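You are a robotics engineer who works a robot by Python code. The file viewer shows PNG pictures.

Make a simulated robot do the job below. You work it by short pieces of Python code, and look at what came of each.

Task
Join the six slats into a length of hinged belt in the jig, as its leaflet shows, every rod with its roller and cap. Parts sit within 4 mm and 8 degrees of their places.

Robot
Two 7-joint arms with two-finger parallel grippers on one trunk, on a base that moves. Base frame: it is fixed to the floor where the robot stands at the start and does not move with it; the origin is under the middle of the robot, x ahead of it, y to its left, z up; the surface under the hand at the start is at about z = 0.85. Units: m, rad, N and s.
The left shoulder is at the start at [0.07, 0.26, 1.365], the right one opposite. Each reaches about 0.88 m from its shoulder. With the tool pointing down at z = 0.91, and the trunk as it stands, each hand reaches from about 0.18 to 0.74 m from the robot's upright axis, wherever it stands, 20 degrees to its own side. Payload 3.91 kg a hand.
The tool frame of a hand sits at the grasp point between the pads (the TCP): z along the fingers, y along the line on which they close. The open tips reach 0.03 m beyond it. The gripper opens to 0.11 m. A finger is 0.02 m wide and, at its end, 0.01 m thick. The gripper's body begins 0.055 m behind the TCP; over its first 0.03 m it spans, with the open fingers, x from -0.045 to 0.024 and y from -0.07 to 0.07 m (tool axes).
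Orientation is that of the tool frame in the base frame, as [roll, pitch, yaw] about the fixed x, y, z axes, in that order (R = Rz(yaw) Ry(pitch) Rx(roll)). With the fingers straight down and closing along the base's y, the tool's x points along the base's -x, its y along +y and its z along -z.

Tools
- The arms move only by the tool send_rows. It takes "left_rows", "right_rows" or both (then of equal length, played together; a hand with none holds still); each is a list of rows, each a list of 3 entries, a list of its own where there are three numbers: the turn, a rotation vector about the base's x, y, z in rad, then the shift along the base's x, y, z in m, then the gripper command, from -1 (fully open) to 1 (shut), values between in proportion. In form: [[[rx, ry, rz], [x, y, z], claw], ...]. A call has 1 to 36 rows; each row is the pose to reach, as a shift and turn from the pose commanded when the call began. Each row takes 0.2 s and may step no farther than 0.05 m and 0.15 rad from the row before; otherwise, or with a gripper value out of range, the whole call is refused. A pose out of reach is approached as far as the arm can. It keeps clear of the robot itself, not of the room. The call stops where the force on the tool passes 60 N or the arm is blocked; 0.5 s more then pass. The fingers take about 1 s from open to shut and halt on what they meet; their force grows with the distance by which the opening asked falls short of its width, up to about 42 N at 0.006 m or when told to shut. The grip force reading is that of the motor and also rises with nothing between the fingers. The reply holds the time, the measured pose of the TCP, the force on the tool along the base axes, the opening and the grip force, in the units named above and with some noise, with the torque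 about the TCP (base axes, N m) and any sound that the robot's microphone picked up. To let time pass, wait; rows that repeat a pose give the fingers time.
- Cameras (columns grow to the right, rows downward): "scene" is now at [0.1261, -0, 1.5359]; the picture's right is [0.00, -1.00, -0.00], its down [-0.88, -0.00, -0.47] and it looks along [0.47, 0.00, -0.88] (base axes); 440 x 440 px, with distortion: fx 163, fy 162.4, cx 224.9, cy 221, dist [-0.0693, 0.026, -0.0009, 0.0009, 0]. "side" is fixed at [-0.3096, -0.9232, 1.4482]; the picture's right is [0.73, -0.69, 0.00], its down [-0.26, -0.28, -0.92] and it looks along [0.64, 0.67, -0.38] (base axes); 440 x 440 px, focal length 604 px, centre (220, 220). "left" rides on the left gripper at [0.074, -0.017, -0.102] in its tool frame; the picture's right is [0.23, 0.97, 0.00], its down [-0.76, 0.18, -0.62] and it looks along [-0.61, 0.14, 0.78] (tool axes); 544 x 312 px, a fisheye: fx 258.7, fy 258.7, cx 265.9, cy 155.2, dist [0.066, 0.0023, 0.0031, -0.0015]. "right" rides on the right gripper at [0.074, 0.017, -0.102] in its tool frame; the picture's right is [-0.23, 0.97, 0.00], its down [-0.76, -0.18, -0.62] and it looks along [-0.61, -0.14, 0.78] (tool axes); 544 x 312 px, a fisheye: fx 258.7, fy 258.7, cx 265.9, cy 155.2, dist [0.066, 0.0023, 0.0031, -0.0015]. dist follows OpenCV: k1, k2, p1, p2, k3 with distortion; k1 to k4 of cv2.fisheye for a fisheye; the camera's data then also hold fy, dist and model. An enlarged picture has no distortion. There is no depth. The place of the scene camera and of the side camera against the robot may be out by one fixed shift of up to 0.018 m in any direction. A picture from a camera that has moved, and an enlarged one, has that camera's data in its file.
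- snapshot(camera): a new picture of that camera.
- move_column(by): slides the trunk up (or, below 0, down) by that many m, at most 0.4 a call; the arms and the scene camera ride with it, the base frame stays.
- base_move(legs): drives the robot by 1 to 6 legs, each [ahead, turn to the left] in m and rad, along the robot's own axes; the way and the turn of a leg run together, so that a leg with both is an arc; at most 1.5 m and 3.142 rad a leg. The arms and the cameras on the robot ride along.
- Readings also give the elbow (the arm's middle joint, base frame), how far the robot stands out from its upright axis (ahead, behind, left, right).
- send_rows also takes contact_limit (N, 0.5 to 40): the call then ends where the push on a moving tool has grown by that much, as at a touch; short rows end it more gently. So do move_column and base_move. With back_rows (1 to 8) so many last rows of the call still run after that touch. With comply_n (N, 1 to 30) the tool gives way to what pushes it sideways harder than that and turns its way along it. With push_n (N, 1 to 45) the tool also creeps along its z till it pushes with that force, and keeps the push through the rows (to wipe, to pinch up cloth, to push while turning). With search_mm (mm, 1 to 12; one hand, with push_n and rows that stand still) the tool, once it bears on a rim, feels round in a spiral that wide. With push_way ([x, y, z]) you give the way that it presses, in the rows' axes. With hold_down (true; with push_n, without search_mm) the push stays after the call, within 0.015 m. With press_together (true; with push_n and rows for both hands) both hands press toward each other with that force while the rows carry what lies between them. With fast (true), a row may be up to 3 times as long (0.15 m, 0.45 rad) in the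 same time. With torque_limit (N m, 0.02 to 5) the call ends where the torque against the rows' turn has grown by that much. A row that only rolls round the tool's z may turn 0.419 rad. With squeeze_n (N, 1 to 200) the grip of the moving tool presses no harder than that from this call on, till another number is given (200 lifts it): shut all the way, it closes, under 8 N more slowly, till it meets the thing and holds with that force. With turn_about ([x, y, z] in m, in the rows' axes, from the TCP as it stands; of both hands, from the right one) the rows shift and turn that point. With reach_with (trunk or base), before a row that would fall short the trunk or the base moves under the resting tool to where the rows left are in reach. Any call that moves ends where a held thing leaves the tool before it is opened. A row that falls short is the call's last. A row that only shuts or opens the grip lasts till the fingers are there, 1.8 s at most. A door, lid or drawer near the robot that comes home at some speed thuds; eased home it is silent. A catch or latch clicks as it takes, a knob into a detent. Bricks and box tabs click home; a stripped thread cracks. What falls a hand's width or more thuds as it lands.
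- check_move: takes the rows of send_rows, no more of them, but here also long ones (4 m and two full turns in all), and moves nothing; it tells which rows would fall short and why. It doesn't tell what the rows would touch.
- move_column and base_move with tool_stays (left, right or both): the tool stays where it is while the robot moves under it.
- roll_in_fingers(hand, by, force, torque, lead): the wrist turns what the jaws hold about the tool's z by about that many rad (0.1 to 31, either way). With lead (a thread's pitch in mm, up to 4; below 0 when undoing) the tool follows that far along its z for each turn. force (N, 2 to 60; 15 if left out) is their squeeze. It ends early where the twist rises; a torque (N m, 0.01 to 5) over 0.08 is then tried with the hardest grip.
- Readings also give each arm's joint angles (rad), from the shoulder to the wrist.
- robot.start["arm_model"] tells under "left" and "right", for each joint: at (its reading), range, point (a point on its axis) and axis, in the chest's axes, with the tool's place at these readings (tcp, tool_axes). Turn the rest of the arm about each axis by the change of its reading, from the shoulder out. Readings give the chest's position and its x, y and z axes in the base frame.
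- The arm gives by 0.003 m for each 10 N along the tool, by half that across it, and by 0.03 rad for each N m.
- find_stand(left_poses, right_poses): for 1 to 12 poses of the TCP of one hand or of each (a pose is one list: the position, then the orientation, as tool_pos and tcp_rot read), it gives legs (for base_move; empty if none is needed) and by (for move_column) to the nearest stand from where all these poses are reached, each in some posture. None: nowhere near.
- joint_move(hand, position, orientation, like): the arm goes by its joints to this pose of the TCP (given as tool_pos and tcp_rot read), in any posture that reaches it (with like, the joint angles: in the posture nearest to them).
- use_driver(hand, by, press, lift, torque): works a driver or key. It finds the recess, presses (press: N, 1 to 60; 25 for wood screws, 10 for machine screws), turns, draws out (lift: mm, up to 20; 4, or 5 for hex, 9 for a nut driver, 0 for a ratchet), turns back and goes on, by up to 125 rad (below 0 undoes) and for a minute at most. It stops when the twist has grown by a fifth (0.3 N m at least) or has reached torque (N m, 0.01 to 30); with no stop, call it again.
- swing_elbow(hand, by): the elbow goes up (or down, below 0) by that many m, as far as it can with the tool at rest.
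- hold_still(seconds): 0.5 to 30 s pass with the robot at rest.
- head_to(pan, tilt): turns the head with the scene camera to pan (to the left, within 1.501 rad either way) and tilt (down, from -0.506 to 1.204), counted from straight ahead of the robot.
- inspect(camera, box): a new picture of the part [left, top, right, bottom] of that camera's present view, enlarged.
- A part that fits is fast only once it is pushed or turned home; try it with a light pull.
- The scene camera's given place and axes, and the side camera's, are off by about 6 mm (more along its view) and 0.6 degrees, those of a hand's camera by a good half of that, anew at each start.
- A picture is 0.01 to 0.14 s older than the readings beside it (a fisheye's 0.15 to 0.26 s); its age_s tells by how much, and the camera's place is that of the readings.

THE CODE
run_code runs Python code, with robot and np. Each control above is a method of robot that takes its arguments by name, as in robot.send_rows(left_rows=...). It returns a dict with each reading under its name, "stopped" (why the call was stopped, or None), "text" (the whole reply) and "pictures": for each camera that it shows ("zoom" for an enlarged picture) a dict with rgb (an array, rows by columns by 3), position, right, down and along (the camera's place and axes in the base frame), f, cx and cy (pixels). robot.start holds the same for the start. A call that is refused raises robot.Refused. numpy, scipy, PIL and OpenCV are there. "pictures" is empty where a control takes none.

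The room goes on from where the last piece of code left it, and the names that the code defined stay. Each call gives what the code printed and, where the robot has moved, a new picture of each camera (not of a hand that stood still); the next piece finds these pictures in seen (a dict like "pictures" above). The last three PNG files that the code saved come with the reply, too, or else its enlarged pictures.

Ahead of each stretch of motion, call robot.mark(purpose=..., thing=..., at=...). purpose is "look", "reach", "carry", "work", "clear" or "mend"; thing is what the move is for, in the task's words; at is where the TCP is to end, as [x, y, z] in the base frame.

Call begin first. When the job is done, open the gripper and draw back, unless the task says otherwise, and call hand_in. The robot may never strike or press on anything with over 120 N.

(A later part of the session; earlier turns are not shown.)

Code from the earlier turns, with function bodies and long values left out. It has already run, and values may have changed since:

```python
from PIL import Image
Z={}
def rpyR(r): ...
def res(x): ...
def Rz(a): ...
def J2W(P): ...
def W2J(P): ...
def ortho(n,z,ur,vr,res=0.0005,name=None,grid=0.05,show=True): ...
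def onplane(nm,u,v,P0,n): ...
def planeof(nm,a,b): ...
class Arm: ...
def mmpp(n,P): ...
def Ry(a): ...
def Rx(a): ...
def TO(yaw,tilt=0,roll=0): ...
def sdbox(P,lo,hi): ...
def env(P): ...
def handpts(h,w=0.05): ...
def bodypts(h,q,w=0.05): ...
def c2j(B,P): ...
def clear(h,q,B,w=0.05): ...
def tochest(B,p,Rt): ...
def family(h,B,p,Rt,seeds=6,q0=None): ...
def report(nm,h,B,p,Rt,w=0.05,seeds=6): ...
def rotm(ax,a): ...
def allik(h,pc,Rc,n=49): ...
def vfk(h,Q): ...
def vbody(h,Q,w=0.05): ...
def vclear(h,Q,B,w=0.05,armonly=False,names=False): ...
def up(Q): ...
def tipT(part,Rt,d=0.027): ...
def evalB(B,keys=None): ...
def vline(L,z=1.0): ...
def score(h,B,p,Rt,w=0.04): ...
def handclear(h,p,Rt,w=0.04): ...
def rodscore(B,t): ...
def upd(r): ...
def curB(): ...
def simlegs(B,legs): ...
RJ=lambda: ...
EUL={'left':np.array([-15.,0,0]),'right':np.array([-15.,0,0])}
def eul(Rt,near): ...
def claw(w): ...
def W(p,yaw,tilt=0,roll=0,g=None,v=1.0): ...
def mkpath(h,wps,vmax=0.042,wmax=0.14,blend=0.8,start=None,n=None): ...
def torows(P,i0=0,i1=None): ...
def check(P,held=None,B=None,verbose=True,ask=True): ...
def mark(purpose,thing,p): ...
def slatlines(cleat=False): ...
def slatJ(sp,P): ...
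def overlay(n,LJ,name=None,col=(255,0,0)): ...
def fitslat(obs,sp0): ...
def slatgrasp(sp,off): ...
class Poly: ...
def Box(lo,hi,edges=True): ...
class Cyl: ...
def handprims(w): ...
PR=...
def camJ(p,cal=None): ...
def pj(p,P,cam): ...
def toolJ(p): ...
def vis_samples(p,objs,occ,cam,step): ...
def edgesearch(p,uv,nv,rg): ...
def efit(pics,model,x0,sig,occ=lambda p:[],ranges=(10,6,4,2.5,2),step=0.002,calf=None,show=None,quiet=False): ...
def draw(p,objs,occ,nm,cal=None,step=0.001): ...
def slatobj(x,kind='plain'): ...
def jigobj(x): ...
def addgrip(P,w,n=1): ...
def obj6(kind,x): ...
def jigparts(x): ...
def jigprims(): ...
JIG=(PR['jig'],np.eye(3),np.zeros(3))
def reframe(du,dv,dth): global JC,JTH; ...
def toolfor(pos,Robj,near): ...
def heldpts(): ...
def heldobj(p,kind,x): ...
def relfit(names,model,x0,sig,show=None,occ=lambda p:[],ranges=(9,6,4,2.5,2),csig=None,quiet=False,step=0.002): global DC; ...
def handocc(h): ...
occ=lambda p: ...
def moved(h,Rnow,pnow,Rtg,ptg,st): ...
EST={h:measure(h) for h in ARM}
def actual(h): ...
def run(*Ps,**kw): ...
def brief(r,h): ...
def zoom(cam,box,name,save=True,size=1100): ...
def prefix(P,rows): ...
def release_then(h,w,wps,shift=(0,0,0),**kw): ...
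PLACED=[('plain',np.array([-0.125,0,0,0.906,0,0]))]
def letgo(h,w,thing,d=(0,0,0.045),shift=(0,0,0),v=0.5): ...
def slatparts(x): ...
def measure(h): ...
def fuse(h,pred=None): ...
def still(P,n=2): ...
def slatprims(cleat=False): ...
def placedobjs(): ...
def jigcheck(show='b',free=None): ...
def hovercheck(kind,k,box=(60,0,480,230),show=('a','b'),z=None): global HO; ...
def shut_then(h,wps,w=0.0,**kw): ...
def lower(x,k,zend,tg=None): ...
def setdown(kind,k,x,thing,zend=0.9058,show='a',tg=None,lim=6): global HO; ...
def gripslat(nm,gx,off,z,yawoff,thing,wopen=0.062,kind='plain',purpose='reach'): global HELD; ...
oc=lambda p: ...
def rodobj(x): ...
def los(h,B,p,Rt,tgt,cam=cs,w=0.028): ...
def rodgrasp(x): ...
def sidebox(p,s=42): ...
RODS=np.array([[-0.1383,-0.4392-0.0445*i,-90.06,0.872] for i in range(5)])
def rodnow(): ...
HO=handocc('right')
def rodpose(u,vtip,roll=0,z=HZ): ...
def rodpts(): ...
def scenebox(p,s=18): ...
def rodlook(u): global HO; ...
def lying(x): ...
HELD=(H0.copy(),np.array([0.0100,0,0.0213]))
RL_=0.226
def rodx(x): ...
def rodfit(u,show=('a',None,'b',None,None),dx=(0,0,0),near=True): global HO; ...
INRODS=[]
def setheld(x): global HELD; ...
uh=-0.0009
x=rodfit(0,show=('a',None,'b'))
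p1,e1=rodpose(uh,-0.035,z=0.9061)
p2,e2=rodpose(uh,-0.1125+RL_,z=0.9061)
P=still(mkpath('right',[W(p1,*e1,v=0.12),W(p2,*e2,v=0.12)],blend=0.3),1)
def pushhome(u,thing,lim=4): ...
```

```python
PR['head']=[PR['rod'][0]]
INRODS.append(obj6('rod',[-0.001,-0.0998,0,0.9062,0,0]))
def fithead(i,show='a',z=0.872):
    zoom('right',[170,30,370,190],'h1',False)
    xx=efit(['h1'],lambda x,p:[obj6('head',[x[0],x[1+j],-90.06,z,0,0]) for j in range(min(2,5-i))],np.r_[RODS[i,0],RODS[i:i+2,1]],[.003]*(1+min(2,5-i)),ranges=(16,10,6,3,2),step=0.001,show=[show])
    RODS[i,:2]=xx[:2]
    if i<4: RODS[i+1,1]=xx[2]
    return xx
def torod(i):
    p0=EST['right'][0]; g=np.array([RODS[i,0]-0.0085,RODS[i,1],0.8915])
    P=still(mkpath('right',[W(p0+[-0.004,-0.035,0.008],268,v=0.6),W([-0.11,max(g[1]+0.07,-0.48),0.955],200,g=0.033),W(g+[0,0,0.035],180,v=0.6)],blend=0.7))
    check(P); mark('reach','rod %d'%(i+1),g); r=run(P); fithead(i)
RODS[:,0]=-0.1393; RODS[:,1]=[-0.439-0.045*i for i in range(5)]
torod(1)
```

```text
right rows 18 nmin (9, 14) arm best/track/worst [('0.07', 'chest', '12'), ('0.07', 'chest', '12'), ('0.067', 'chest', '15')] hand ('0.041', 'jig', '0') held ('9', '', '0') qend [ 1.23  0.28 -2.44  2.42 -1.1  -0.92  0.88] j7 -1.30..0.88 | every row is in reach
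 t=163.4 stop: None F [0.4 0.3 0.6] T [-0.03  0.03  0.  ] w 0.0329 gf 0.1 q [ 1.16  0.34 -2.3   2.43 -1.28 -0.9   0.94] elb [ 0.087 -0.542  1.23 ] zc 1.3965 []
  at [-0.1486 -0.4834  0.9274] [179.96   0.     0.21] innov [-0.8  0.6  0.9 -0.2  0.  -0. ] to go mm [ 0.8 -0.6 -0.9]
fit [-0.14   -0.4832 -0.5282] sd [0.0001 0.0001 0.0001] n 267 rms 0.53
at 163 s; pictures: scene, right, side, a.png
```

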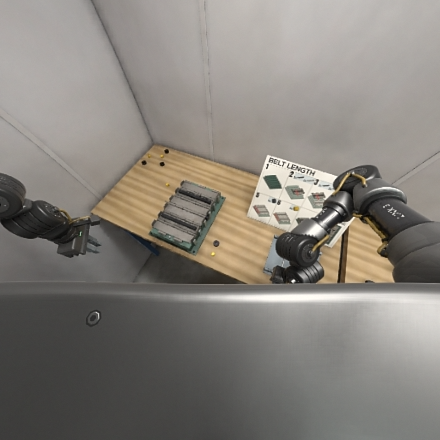

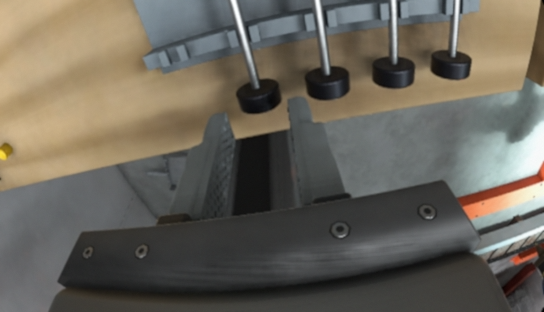

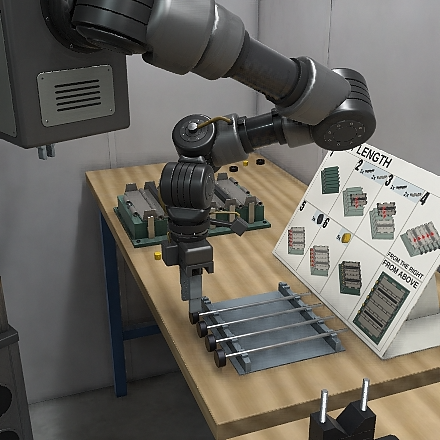

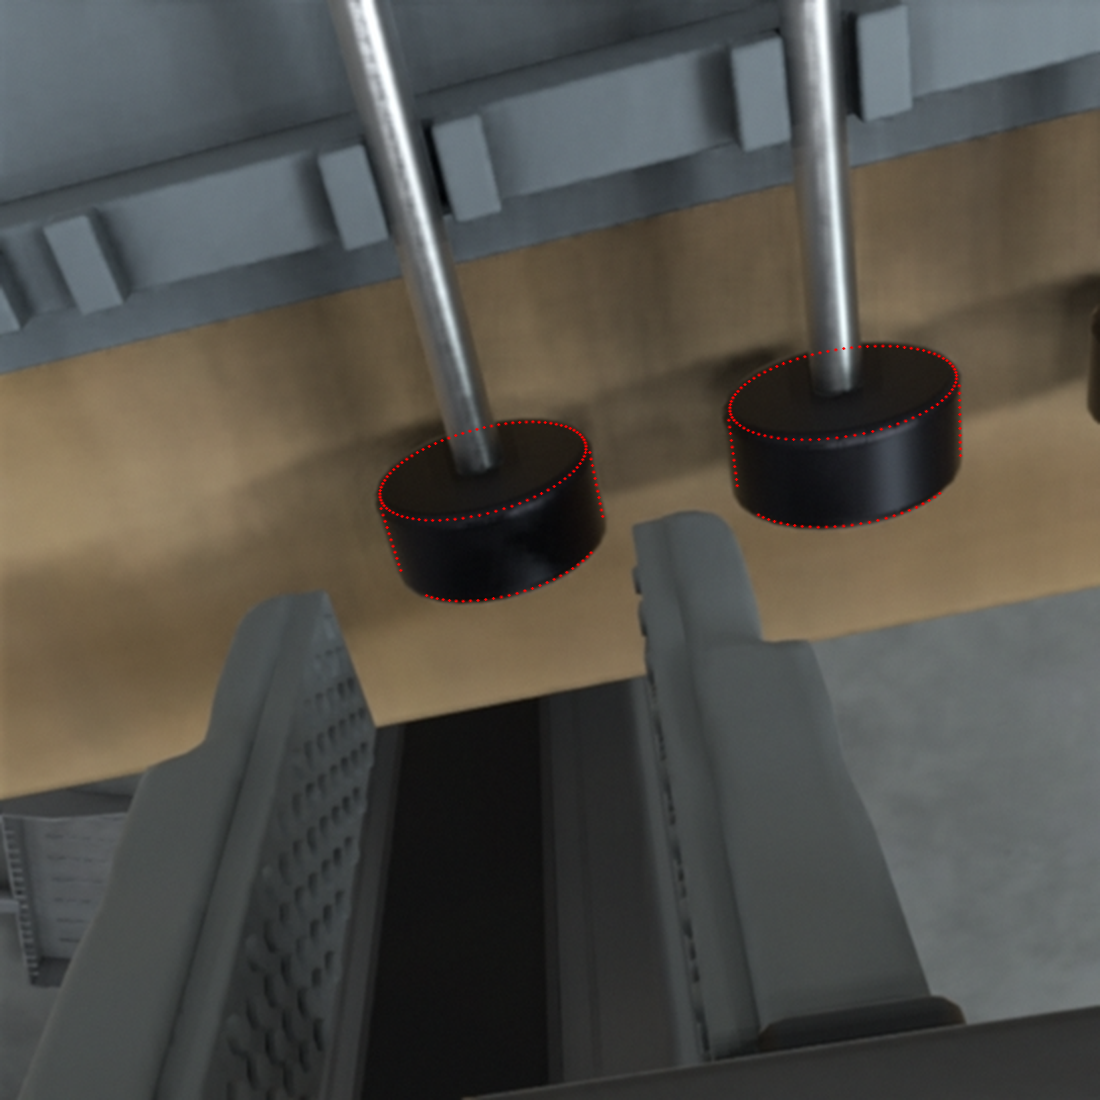

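```python
def downrod(i):
    g=np.array([RODS[i,0]-0.0088,RODS[i,1]+0.0002,0.8918]); mark('reach','rod %d'%(i+1),g)
    P=mkpath('right',[W(g+[0,0,0.028],180,v=0.12),W(g,180,v=0.15)],blend=0.3); return run(P,contact_limit=8)
def carryrod(i,u,roll=0,go=True):
    global HELD
    p0=EST['right'][0].copy(); R0=EST['right'][1]; e0=EUL['right'].copy()
    Rh=R0.T@Rz(np.radians(e0[0]-270+0.3)); HELD=(Rh,R0.T@(np.array([RODS[i,0]+0.0004,p0[1],0.8718])-p0)); print('held',HELD[1])
    ph,eh=rodpose(u,-0.111,roll)
    wp=[W(p0+[0,0,0.017],*e0,v=0.15),W([-0.146,p0[1]+0.012,p0[2]+0.022],183,v=0.3),W([-0.135,-0.40,p0[2]+0.024],212,v=0.8),W([(-0.135+ph[0])/2-0.01,-0.375,ph[2]+0.001],245,0,eh[2]/2,v=0.7),W(ph+[-0.005,-0.010,0.001],eh[0]-3,eh[1],eh[2],v=0.6),W(ph,*eh,v=0.25)]
    P=still(shut_then('right',wp,blend=0.6)); check(P,held=rodpts())
    T=np.array([y[:3]+TO(*y[3:6])@rodpts()[-1] for y in P['Y']]); print('tip leaf',env(T)['leaf'].min().round(3),'last tips',np.round(T[-9:-2,:2],3).tolist())
    if go: mark('carry','rod %d'%(i+1),ph); return run(P)
    return P
def rodfit(k,show=('a',None,'b',None,None),dx=(0,0,0)):
    global HO
    u=(k-3)*0.05; Ro,po=rodnow(); HO=handocc('right'); tip=po+Ro@[0,RL_,0]; a=Ro[:,1]; x0=np.r_[tip,np.degrees(np.arctan2(-a[0],a[1])),np.degrees(np.arcsin(a[2]))]; print('pred',x0)
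    zoom('side',sidebox([u,-0.115,0.906],24),'d1',False); zoom('side',sidebox(po+[0,0.02,0],24),'d2',False)
    zoom('scene',scenebox([u,-0.11,0.906],16),'s1',False); zoom('scene',scenebox([u,-0.25,0.906],22),'s2',False); zoom('right',[130,0,410,160],'h1',False)
    ids=sorted([j for j,(_,a_) in enumerate(PLACED) if abs(a_[0]-u)<0.04],key=lambda j:PLACED[j][1][0]); ot=[obj6(*PLACED[j]) for j in range(6) if j not in ids]
    nb=lambda x:[obj6(PLACED[j][0],np.r_[x[5+2*m:7+2*m],0,0.9065,0,0]) for m,j in enumerate(ids)]
    x=relfit(['d1','d2','s1','s2','h1'],lambda x,p:[rodx(x)]+(nb(x)+[JIG] if p['cam']!='right' else []),np.r_[x0+np.r_[dx,0,0],PLACED[ids[0]][1][:2],PLACED[ids[1]][1][:2]],[.002,.0015,.002,.5,.5]+[.001]*4,occ=lambda p:[HO]+ot+INRODS if p['cam']!='right' else [],show=list(show),ranges=(8,6,4,2.5,2),step=0.0012,csig={'scene':[.002]*3+[.002]*3,'right':[.001]*3+[.002]*3})
    print('head',rodx(x)[2],'pred',po,'bore u',x[5]+0.025,x[7]-0.025); return x
r=downrod(1)
if not r['stopped']: P=carryrod(1,0.049,go=False)
```

```text
t=165.4 stop: None F [-0.5  0.1  0.4] T [ 0.02 -0.    0.01] w 0.0329 gf 0.0 q [ 1.06  0.45 -2.24  2.3  -1.16 -0.93  0.64] elb [ 0.076 -0.588  1.206] zc 1.3964 []
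  at [-0.1468 -0.4842  0.891 ] [180.08  -0.23  -0.21] innov [ 2.  -1.2 -0.8  0.2  0.2  0.1] to go mm [-2.   1.2  0.8]
held [0.0072 0.0001 0.0192]
right rows 22 nmin (10, 4) arm best/track/worst [('0.07', 'chest', '6'), ('0.069', 'chest', '6'), ('0.069', 'chest', '6')] hand ('0.056', 'table', '0') held ('0.003', 'jig', '19') qend [ 1.3   0.4  -1.93  1.75 -1.16 -0.33 -1.41] j7 -1.41..0.75 | every row is in reach
tip leaf 0.028 last tips [[0.048, -0.163], [0.049, -0.149], [0.051, -0.138], [0.054, -0.129], [0.054, -0.121], [0.051, -0.114], [0.049, -0.111]]
at 165 s; pictures: scene, right, side
```

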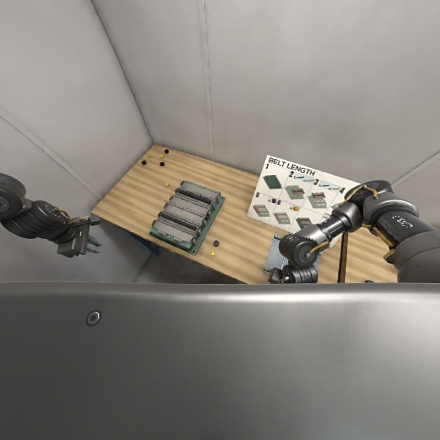

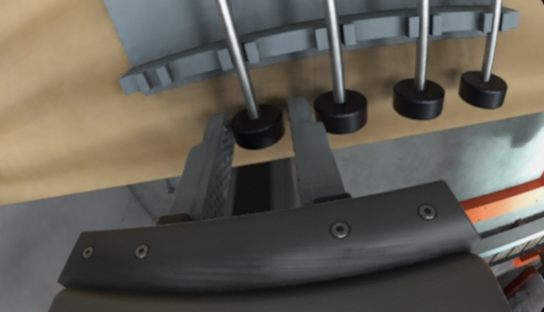

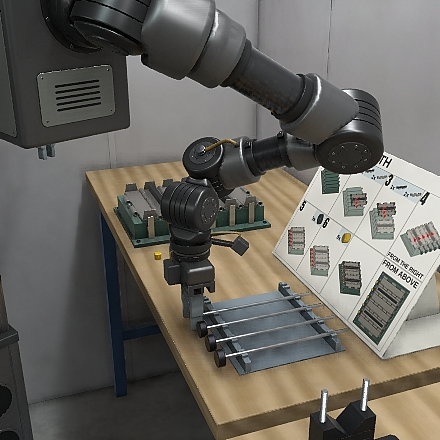

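```python
mark('carry','rod 2',P['Y'][-1,:3]); r=run(P)
if not r['stopped']: x=rodfit(4)
```

```text
t=170.1 stop: None F [-0.5  0.6 -1.8] T [-0.06  0.01  0.01] w 0.0264 gf 42.2 q [ 1.4   0.36 -2.11  1.78 -1.01 -0.27 -1.34] elb [ 0.114 -0.528  1.317] zc 1.3939 []
  at [ 0.0474 -0.3444  0.9264] [269.57  -0.11  -0.32] innov [-1.6 -0.3  0.6  0.1  0.1 -0.1] to go mm [ 1.6  0.3 -0.6]
pred [ 0.0479 -0.1112  0.9077 -0.1282  0.1152]
rel [ 0.0501 -0.1117  0.9079 -0.6139 -0.0606  0.024   0.0007  0.0754 -0.0012] dcam {'right': [0.7, 0.5, 0.7, -0.7, -0.0, 0.7], 'scene': [0.2, 1.1, -1.1, 1.3, -0.2, 0.1], 'side': [0.7, -0.4, 0.0, -0.3, -0.6, -0.1]}
head [ 0.0477 -0.3377  0.9081] pred [ 0.0474 -0.3372  0.9072] bore u 0.04904745925858059 0.050358655945659796
at 170 s; pictures: scene, right, side, a.png, b.png
```

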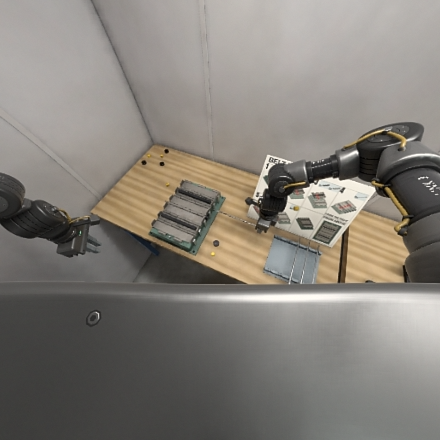

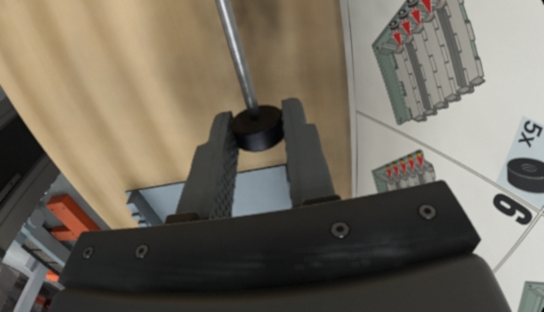

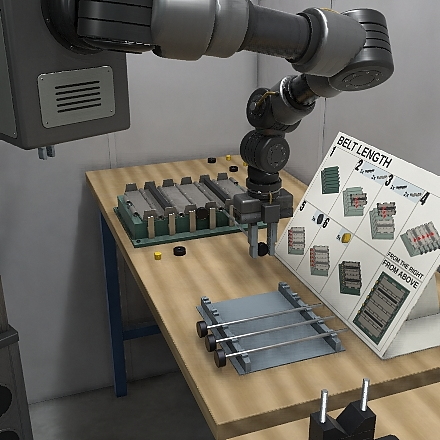

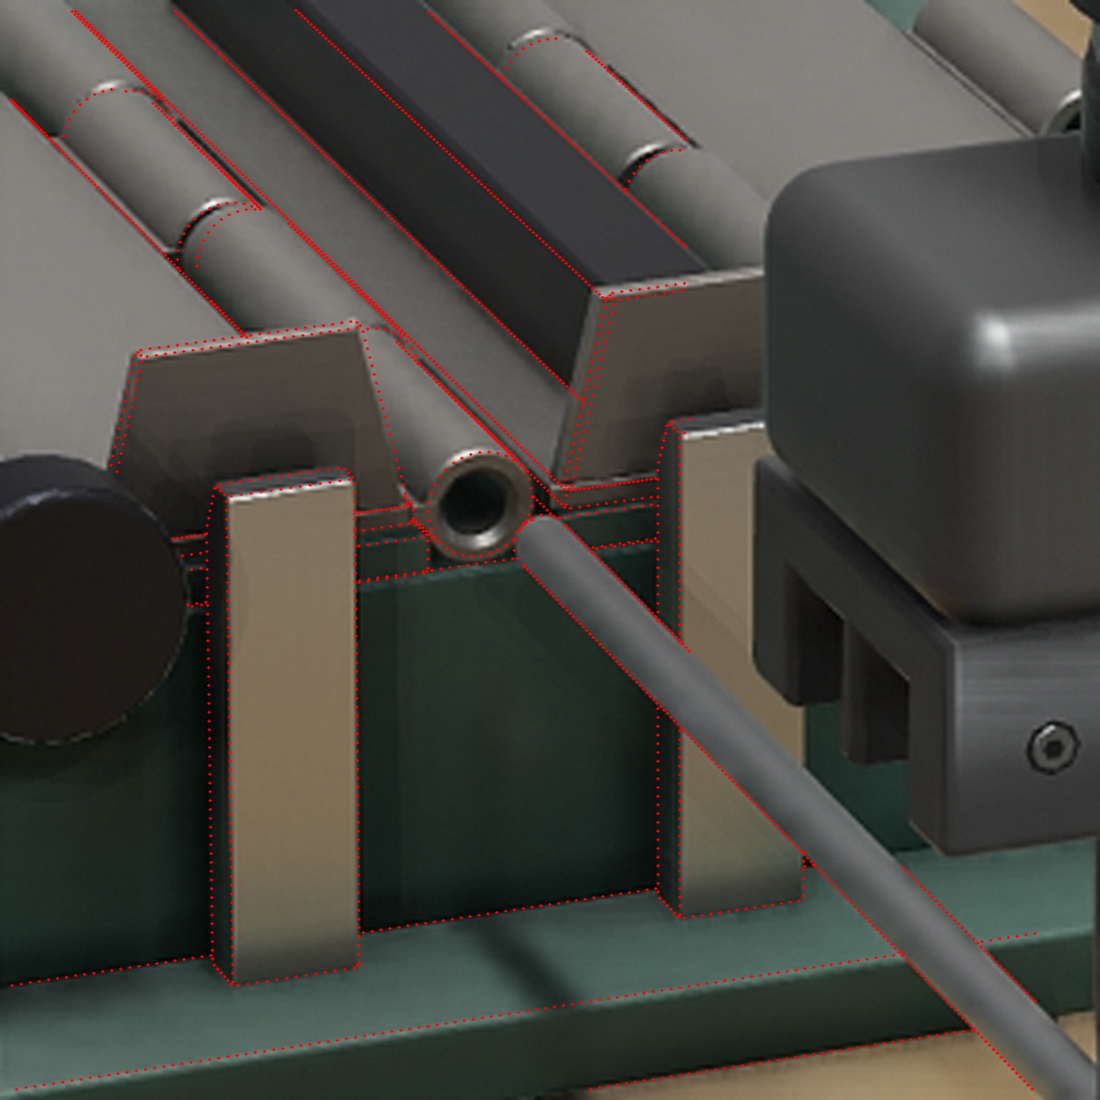

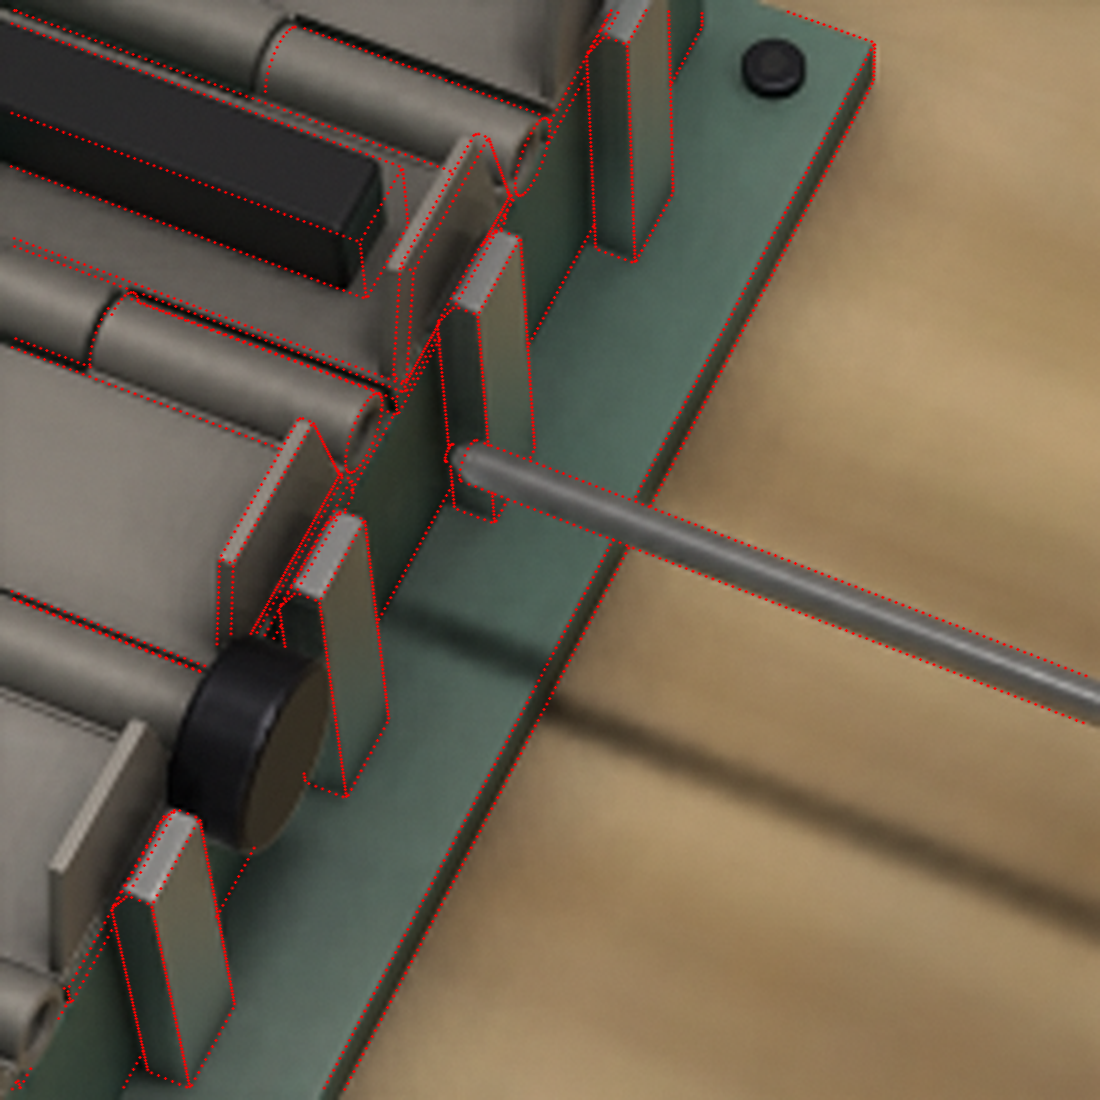

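```python
def insert(x,uh,thing,roll=0,z=0.9066,lim=12):
    setheld(x); p1,e1=rodpose(uh,-0.1055,roll,z); p2,e2=rodpose(uh,0.11,roll,z); p2[1]=-0.1215; print(p1,e1)
    P=still(mkpath('right',[W(p1,*e1,v=0.06),W(p2,*e2,v=0.16)],blend=0.25),1); print(len(P['Y'])); mark('work',thing,p2); return run(P,contact_limit=lim)
def view3(u):
    zoom('side',sidebox([u,-0.05,0.906],50),'d1',False); zoom('scene',scenebox([u,0,0.906],36),'s1',False); zoom('right',[130,0,410,160],'h1',False)
    for n,o in(('s1','b'),('h1','c')): Image.fromarray(Z[n]['rgb']).resize((1100,1100),Image.LANCZOS).save(o+'.png')
r=insert(x,0.0493,'rod 2'); view3(0.05)
```

```text
held [0.0068 0.0004 0.0183] [ 1.      0.0032 -0.001 ]
[ 0.049  -0.3383  0.9249] [270.1859  -0.0551  -0.0002]
37
 t=180.3 stop: None F [ 0.9  0.  -0.2] T [-0.02 -0.01 -0.22] w 0.0264 gf 41.9 q [ 1.34 -0.24 -2.07  0.94 -1.08  0.07 -1.49] elb [ 0.022 -0.326  1.301] zc 1.3944 []
  at [ 0.0493 -0.1197  0.9243] [270.26   0.11   0.32] innov [ 0.4  1.8 -0.6  0.2 -0.3  0.1] to go mm [-0.4 -1.8  0.6]
at 180 s; pictures: scene, right, side, b.png, c.png
```

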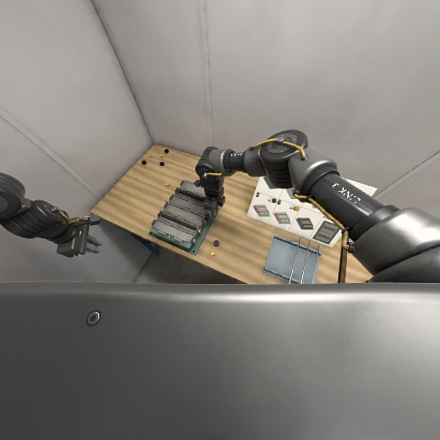

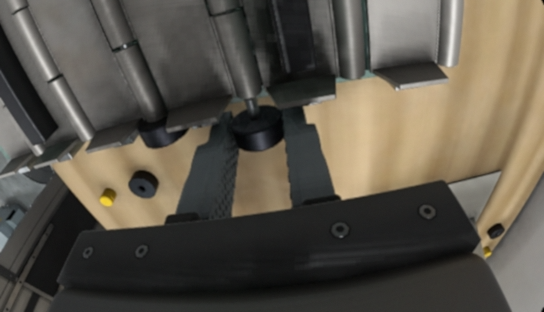

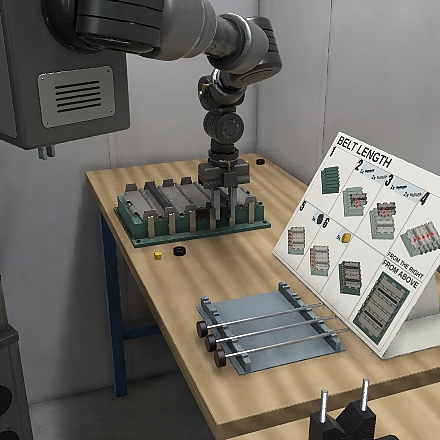

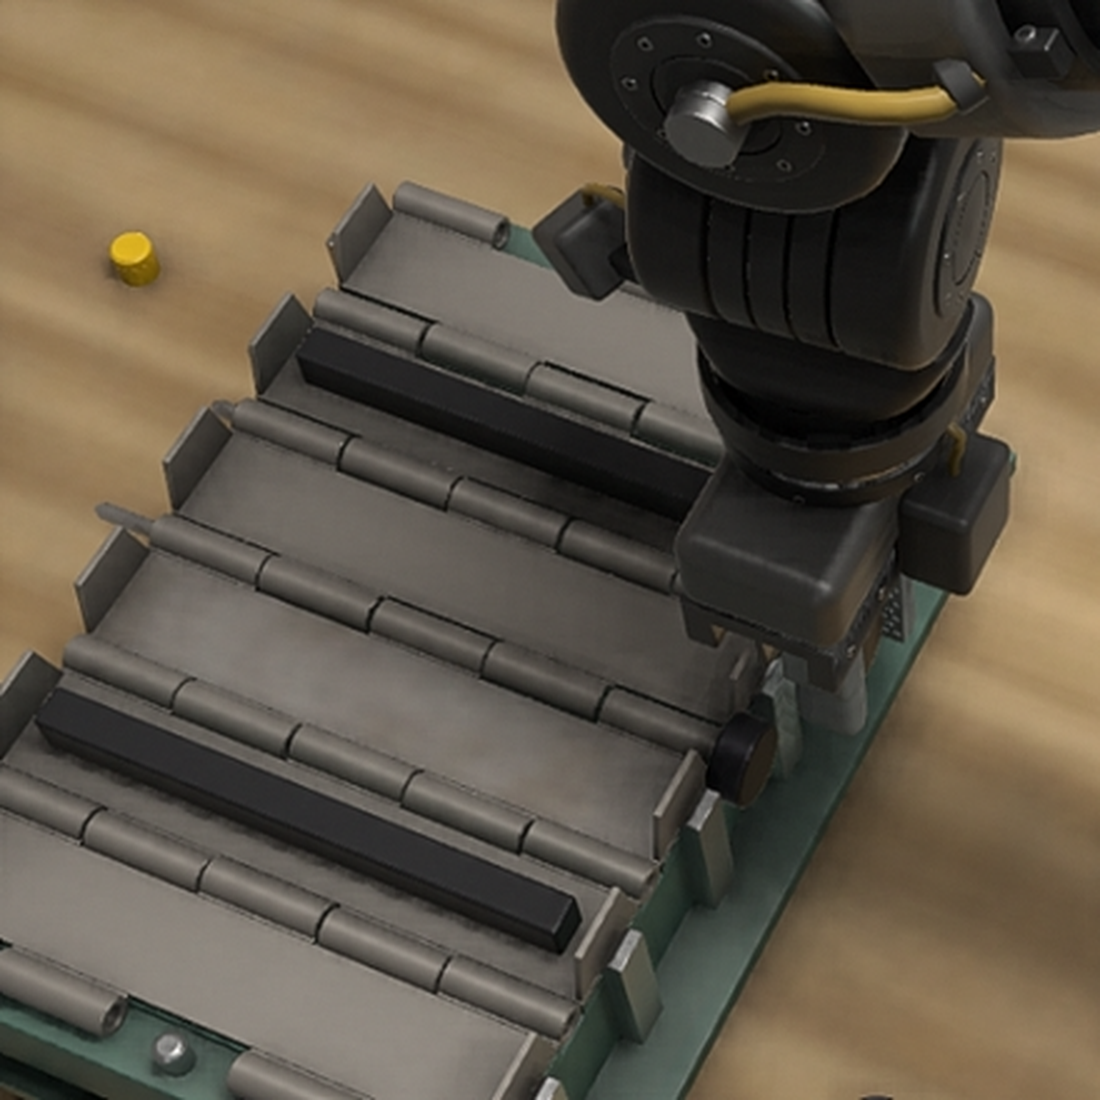

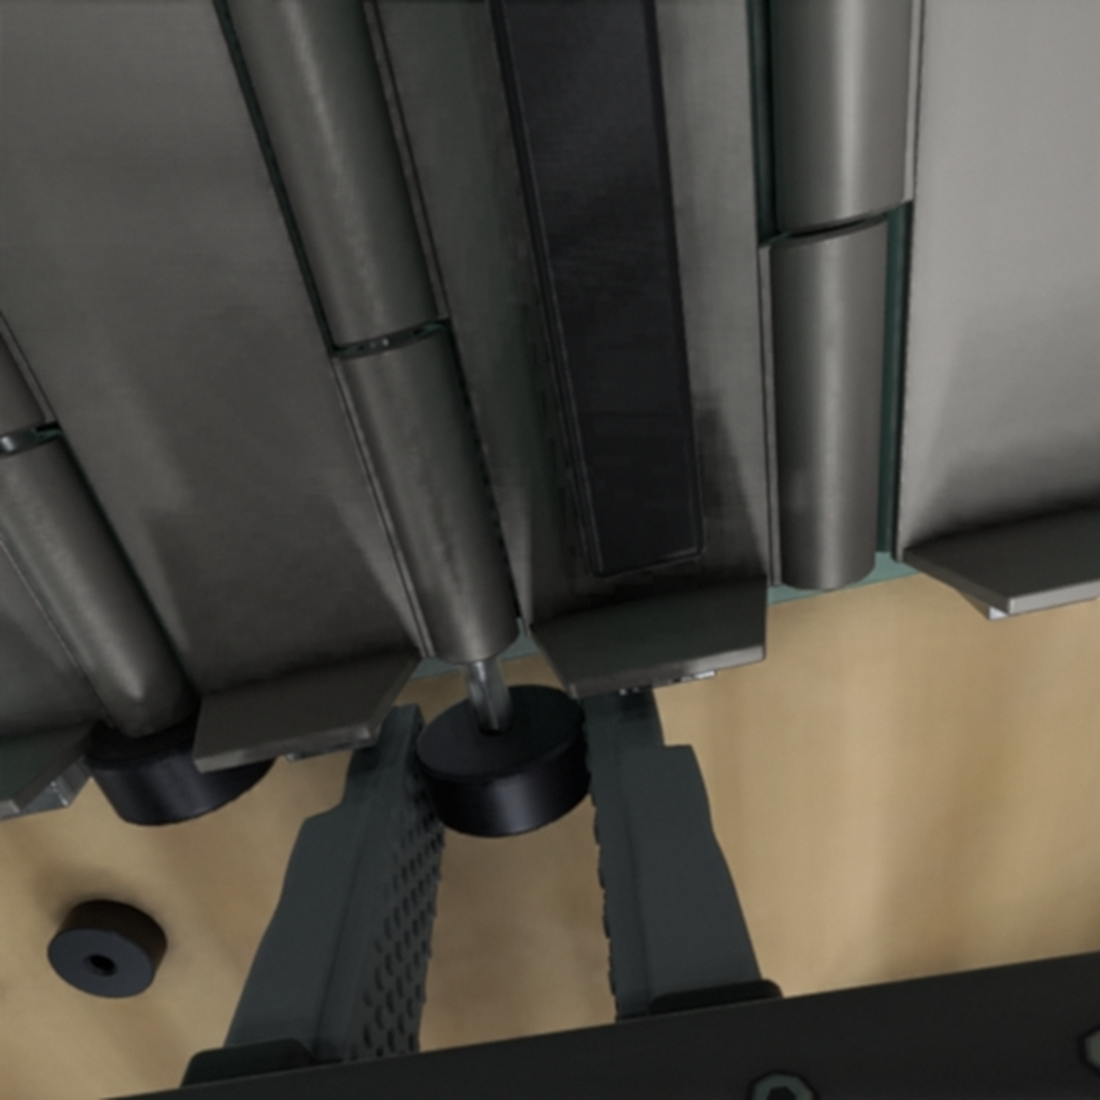

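```python
zoom('right',[450,190,530,270],'back2',False); Image.fromarray(Z['back2']['rgb']).resize((1100,1100),Image.LANCZOS).save('b.png')
r=pushhome(0.05,'rod 2')
zoom('right',[170,20,350,160],'h2',False); Image.fromarray(Z['h2']['rgb']).resize((1100,1100),Image.LANCZOS).save('c.png')
INRODS.append(obj6('rod',[0.0493,-0.0998,0,0.9062,0,0]))
if EST['right'][0][1]>-0.1235: torod(2)
```

```text
t=182.8 stop: None F [ 0.2 -0.9 -0.2] T [ 0.03 -0.01  0.  ] w 0.0072 gf 0.1 q [ 1.35 -0.17 -2.06  1.06 -1.08  0.02 -1.45] elb [ 0.041 -0.348  1.303] zc 1.3944 []
  at [ 0.05   -0.1391  0.9257] [270.26   0.11   0.32] innov [ 0.7 -0.8  1.4 -0.   0.  -0. ] to go mm [-0.7  0.8 -1.4]
 t=184.4 stop: None F [-0.3 -1.5  0. ] T [-0.04  0.01 -0.04] w 0.0072 gf 0.4 q [ 1.35 -0.23 -2.07  0.95 -1.08  0.06 -1.49] elb [ 0.026 -0.329  1.298] zc 1.3944 []
  at [ 0.0496 -0.1228  0.9254] [270.26   0.     0.32] innov [-0.5 -3.3 -0.3 -0.1 -0.  -0. ] to go mm [0.5 3.3 0.3]
right rows 18 nmin (10, 12) arm best/track/worst [('0.081', 'chest', '11'), ('0.081', 'chest', '11'), ('0.081', 'chest', '11')] hand ('0.042', 'jig', '0') held ('9', '', '0') qend [ 1.18  0.48 -2.42  2.46 -1.1  -1.    0.71] j7 -1.47..0.71 | every row is in reach
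 t=188.1 stop: None F [ 0.8 -0.1 -0.1] T [ 0.02 -0.01  0.  ] w 0.033 gf 0.0 q [ 1.09  0.56 -2.26  2.46 -1.25 -0.99  0.71] elb [ 0.079 -0.621  1.224] zc 1.396 []
  at [-0.1483 -0.5265  0.9251] [180.02  -0.06  -0.44] innov [-0.5  1.7 -1.4  0.4  0.1  0. ] to go mm [ 0.5 -1.7  1.4]
fit [-0.1405 -0.5276 -0.5724] sd [0.0001 0.0001 0.0001] n 266 rms 0.47
at 188 s; pictures: scene, right, side, b.png, c.png, a.png
```

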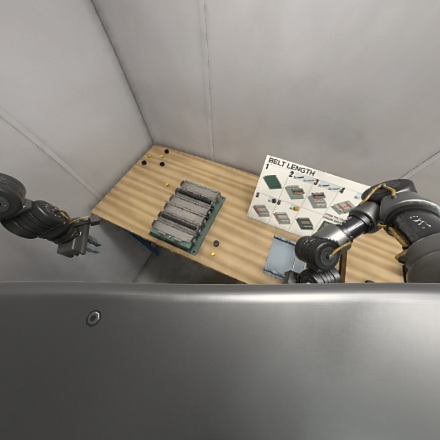

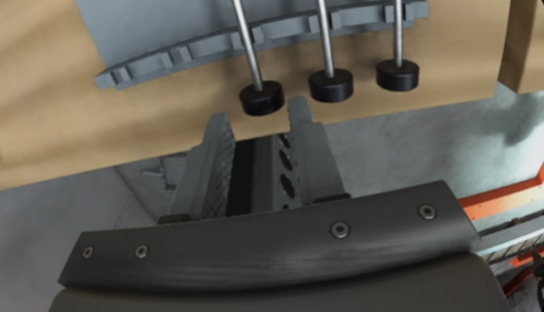

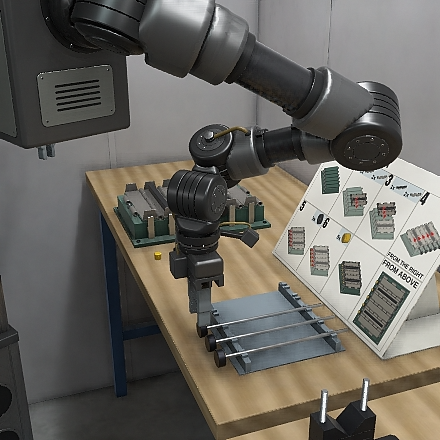

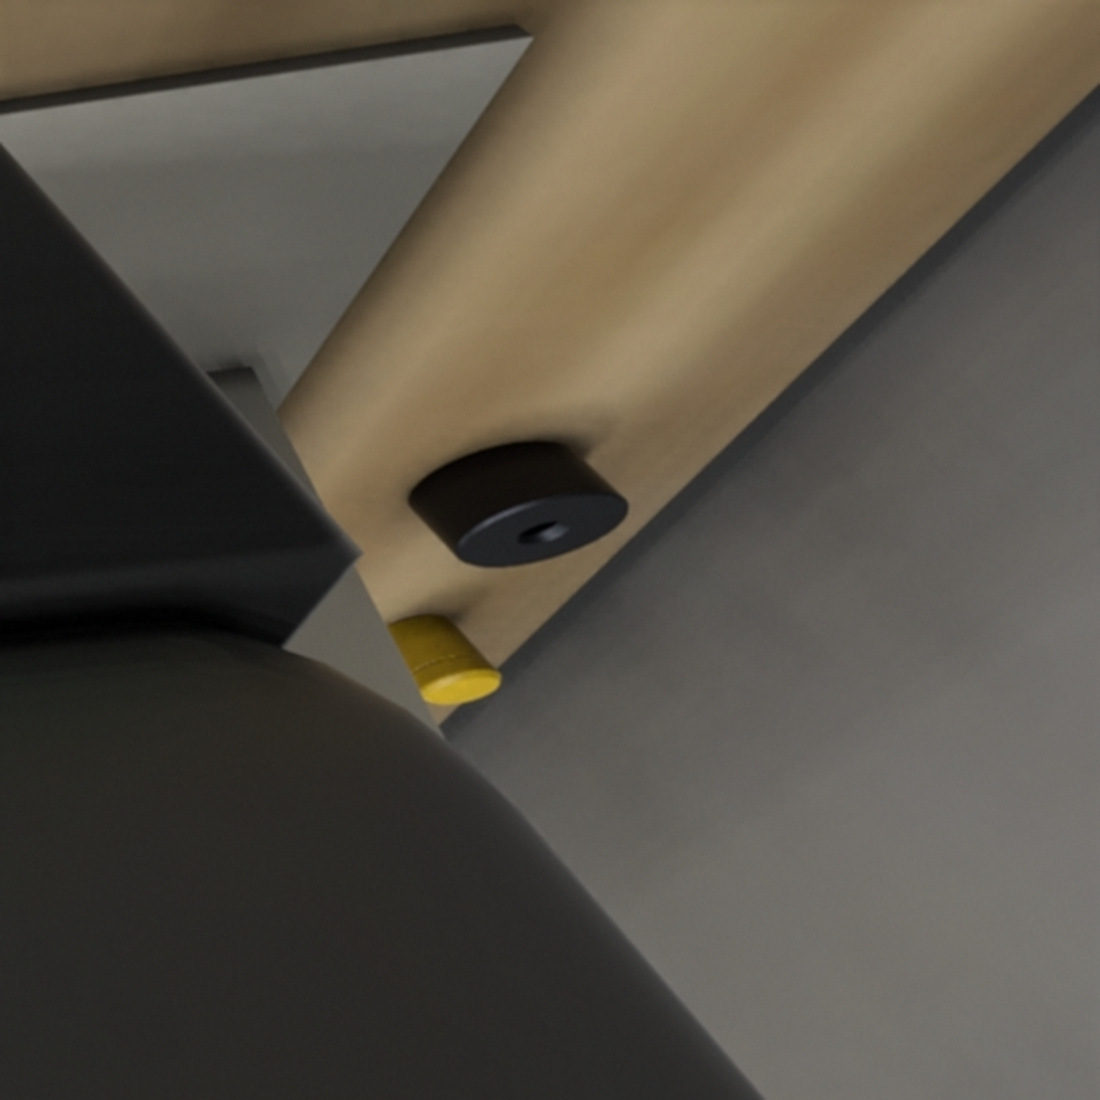

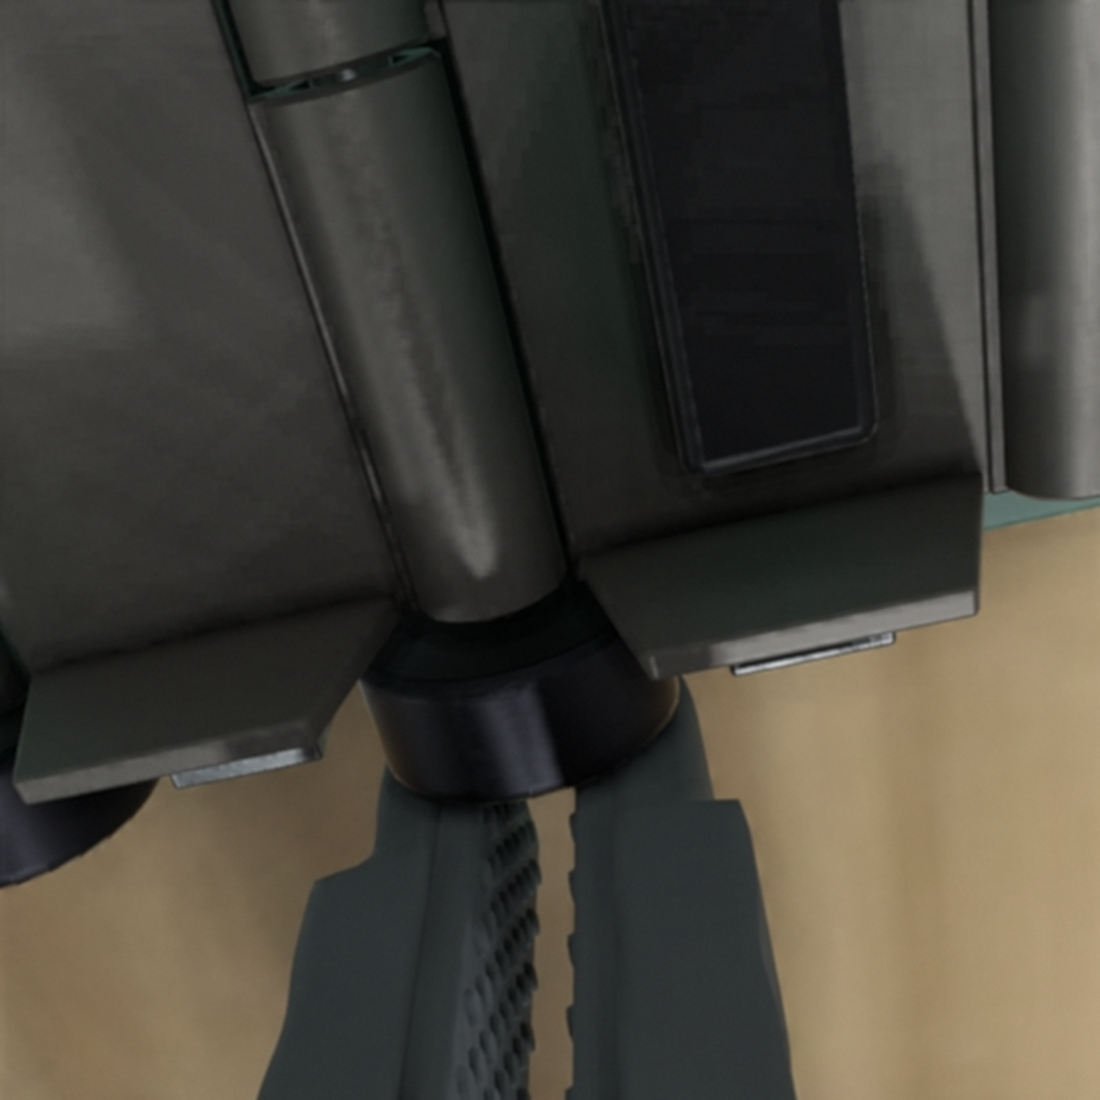

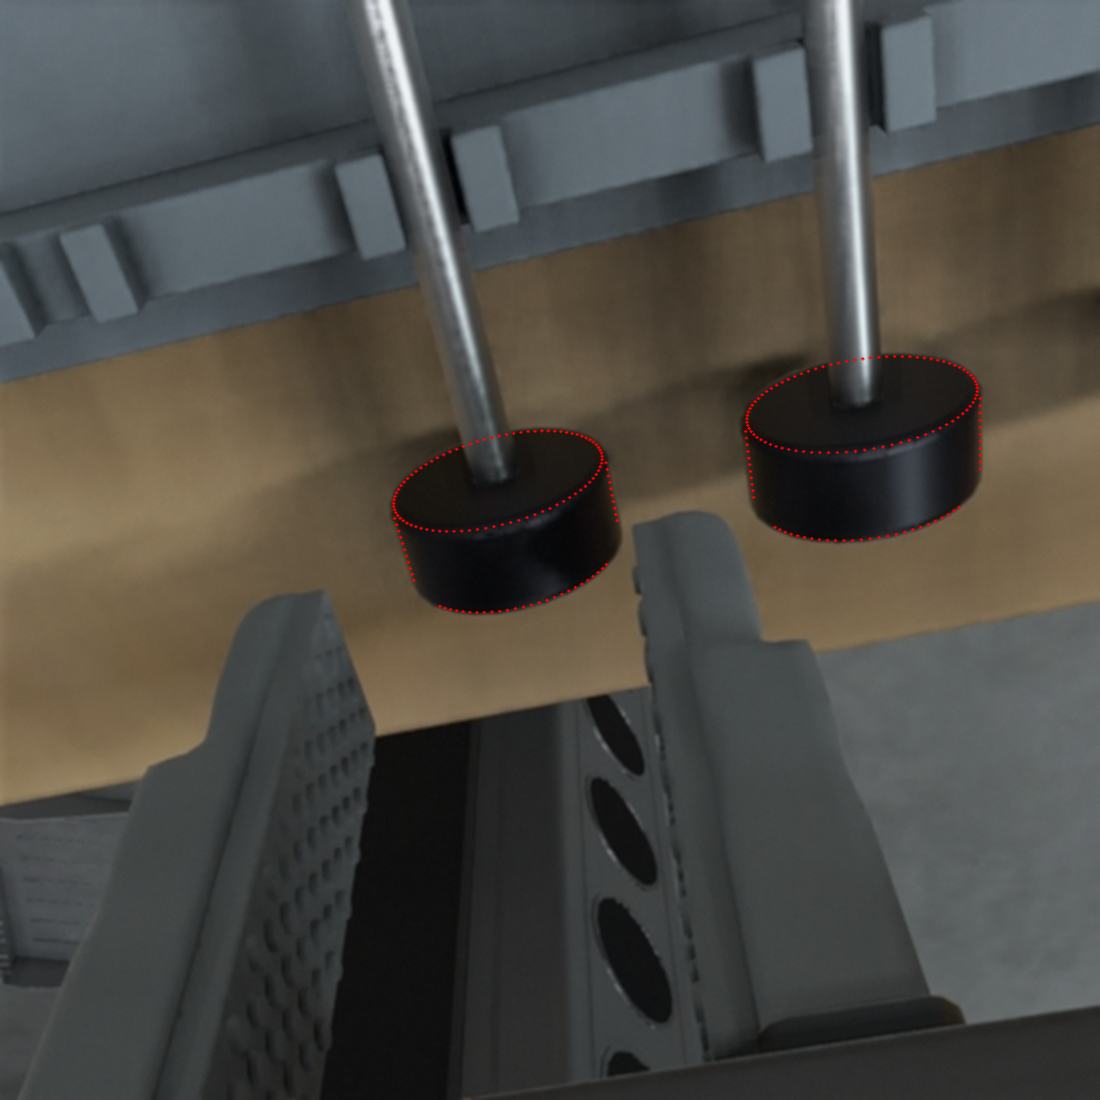

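```python
def pushhome(u,thing,lim=4):
    p0=EST['right'][0].copy(); e=EUL['right'].copy(); Ro,po=rodnow()
    ax=np.array([p0[0],po[1]-0.0112-0.0103-0.0035,p0[2]]); 
    P=release_then('right',0.033,[W(ax,*e,v=0.25)],blend=0.2); addgrip(P,0.008); mark('work',thing,[p0[0],-0.121,p0[2]]); run(P)
    q=EST['right'][0].copy(); q[1]=-0.1170
    P=mkpath('right',[W(q,*e,v=0.08)],blend=0.2); return run(P,contact_limit=lim)
r=downrod(2)
if not r['stopped']: P=carryrod(2,0.0985,roll=-8,go=False)
def tips(P,w=0.027):
    L=np.array([[a,s*(w/2+b),z] for a in(-0.01,0.01) for s in(1,-1) for b,z in((0.0105,0.03),(0.017,0.002))]); return np.vstack([y[:3]+L@TO(*y[3:6]).T for y in P['Y']])
print(env(tips(P))['leaf'].min(), P['Y'][-1])
```

```text
t=190.0 stop: None F [ 0.1  0.9 -0.9] T [ 0.02 -0.05  0.  ] w 0.033 gf 0.0 q [ 0.99  0.62 -2.19  2.34 -1.14 -1.    0.48] elb [ 0.06  -0.654  1.203] zc 1.3959 []
  at [-0.1501 -0.5267  0.8929] [179.96   0.23   0.15] innov [-0.8  0.7  1.1 -0.1 -0.2 -0. ] to go mm [ 0.8 -0.7 -1.1]
held [ 0.0099 -0.0001  0.0211]
right rows 23 nmin (10, 5) arm best/track/worst [('0.073', 'chest', '7'), ('0.072', 'chest', '7'), ('0.072', 'chest', '7')] hand ('0.034', 'leaf', '20') held ('0.003', 'jig', '20') qend [ 1.43  0.35 -2.16  1.73 -0.97 -0.36 -1.39] j7 -1.39..0.62 | every row is in reach
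tip leaf 0.029 last tips [[0.078, -0.151], [0.086, -0.142], [0.092, -0.134], [0.099, -0.127], [0.103, -0.121], [0.101, -0.114], [0.098, -0.111]]
0.010397692602266789 [  0.0955  -0.347    0.9275 269.7348   0.2687   8.1485   0.    ]
at 190 s; pictures: scene, right, side
```

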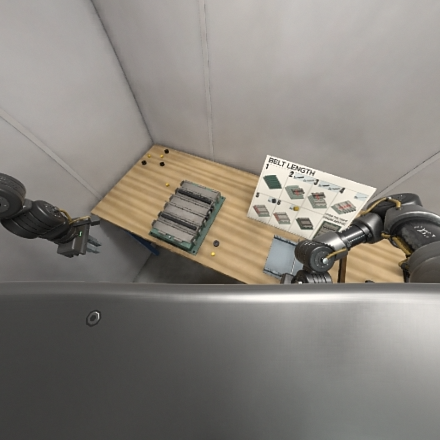

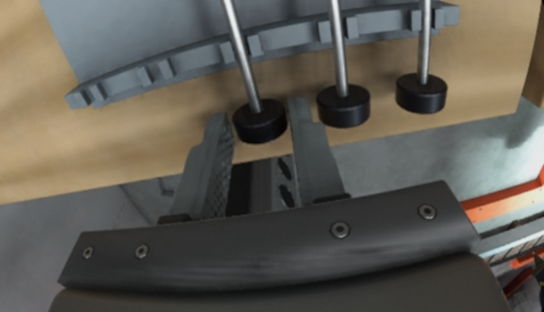

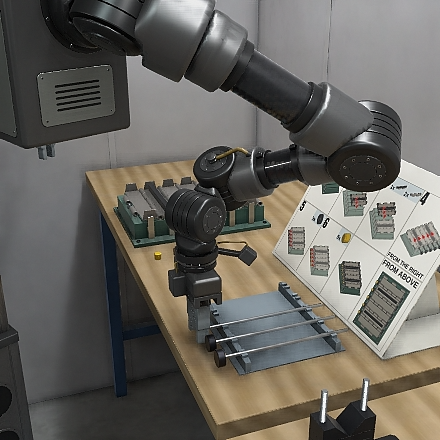

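```python
mark('carry','rod 3',P['Y'][-1,:3]); r=run(P)
if not r['stopped']: x=rodfit(5)
```

```text
t=195.2 stop: None F [ 0.1  0.2 -1.7] T [-0.05  0.02 -0.02] w 0.0265 gf 42.4 q [ 1.41  0.36 -2.13  1.71 -1.   -0.38 -1.4 ] elb [ 0.115 -0.53   1.325] zc 1.3997 []
  at [ 0.0957 -0.3455  0.9259] [269.4    0.11   8.28] innov [ 0.2  1.5 -1.6 -0.2 -0.1 -0.3] to go mm [-0.2 -1.5  1.6]
pred [ 0.1001 -0.1096  0.9044 -0.3351 -0.1547]
rel [ 0.1013 -0.1087  0.9056 -0.9282 -0.2472  0.075   0.0004  0.1259 -0.0004] dcam {'right': [-1.0, -0.4, 0.8, 0.1, 0.2, -1.0], 'scene': [0.1, 0.6, -1.4, 0.6, -0.2, -0.8], 'side': [-0.2, 0.0, -0.2, -0.0, -0.1, 0.1]}
head [ 0.0977 -0.3347  0.9066] pred [ 0.0988 -0.3356  0.905 ] bore u 0.09995588373784878 0.10092425109836795
at 195 s; pictures: scene, right, side, a.png, b.png
```

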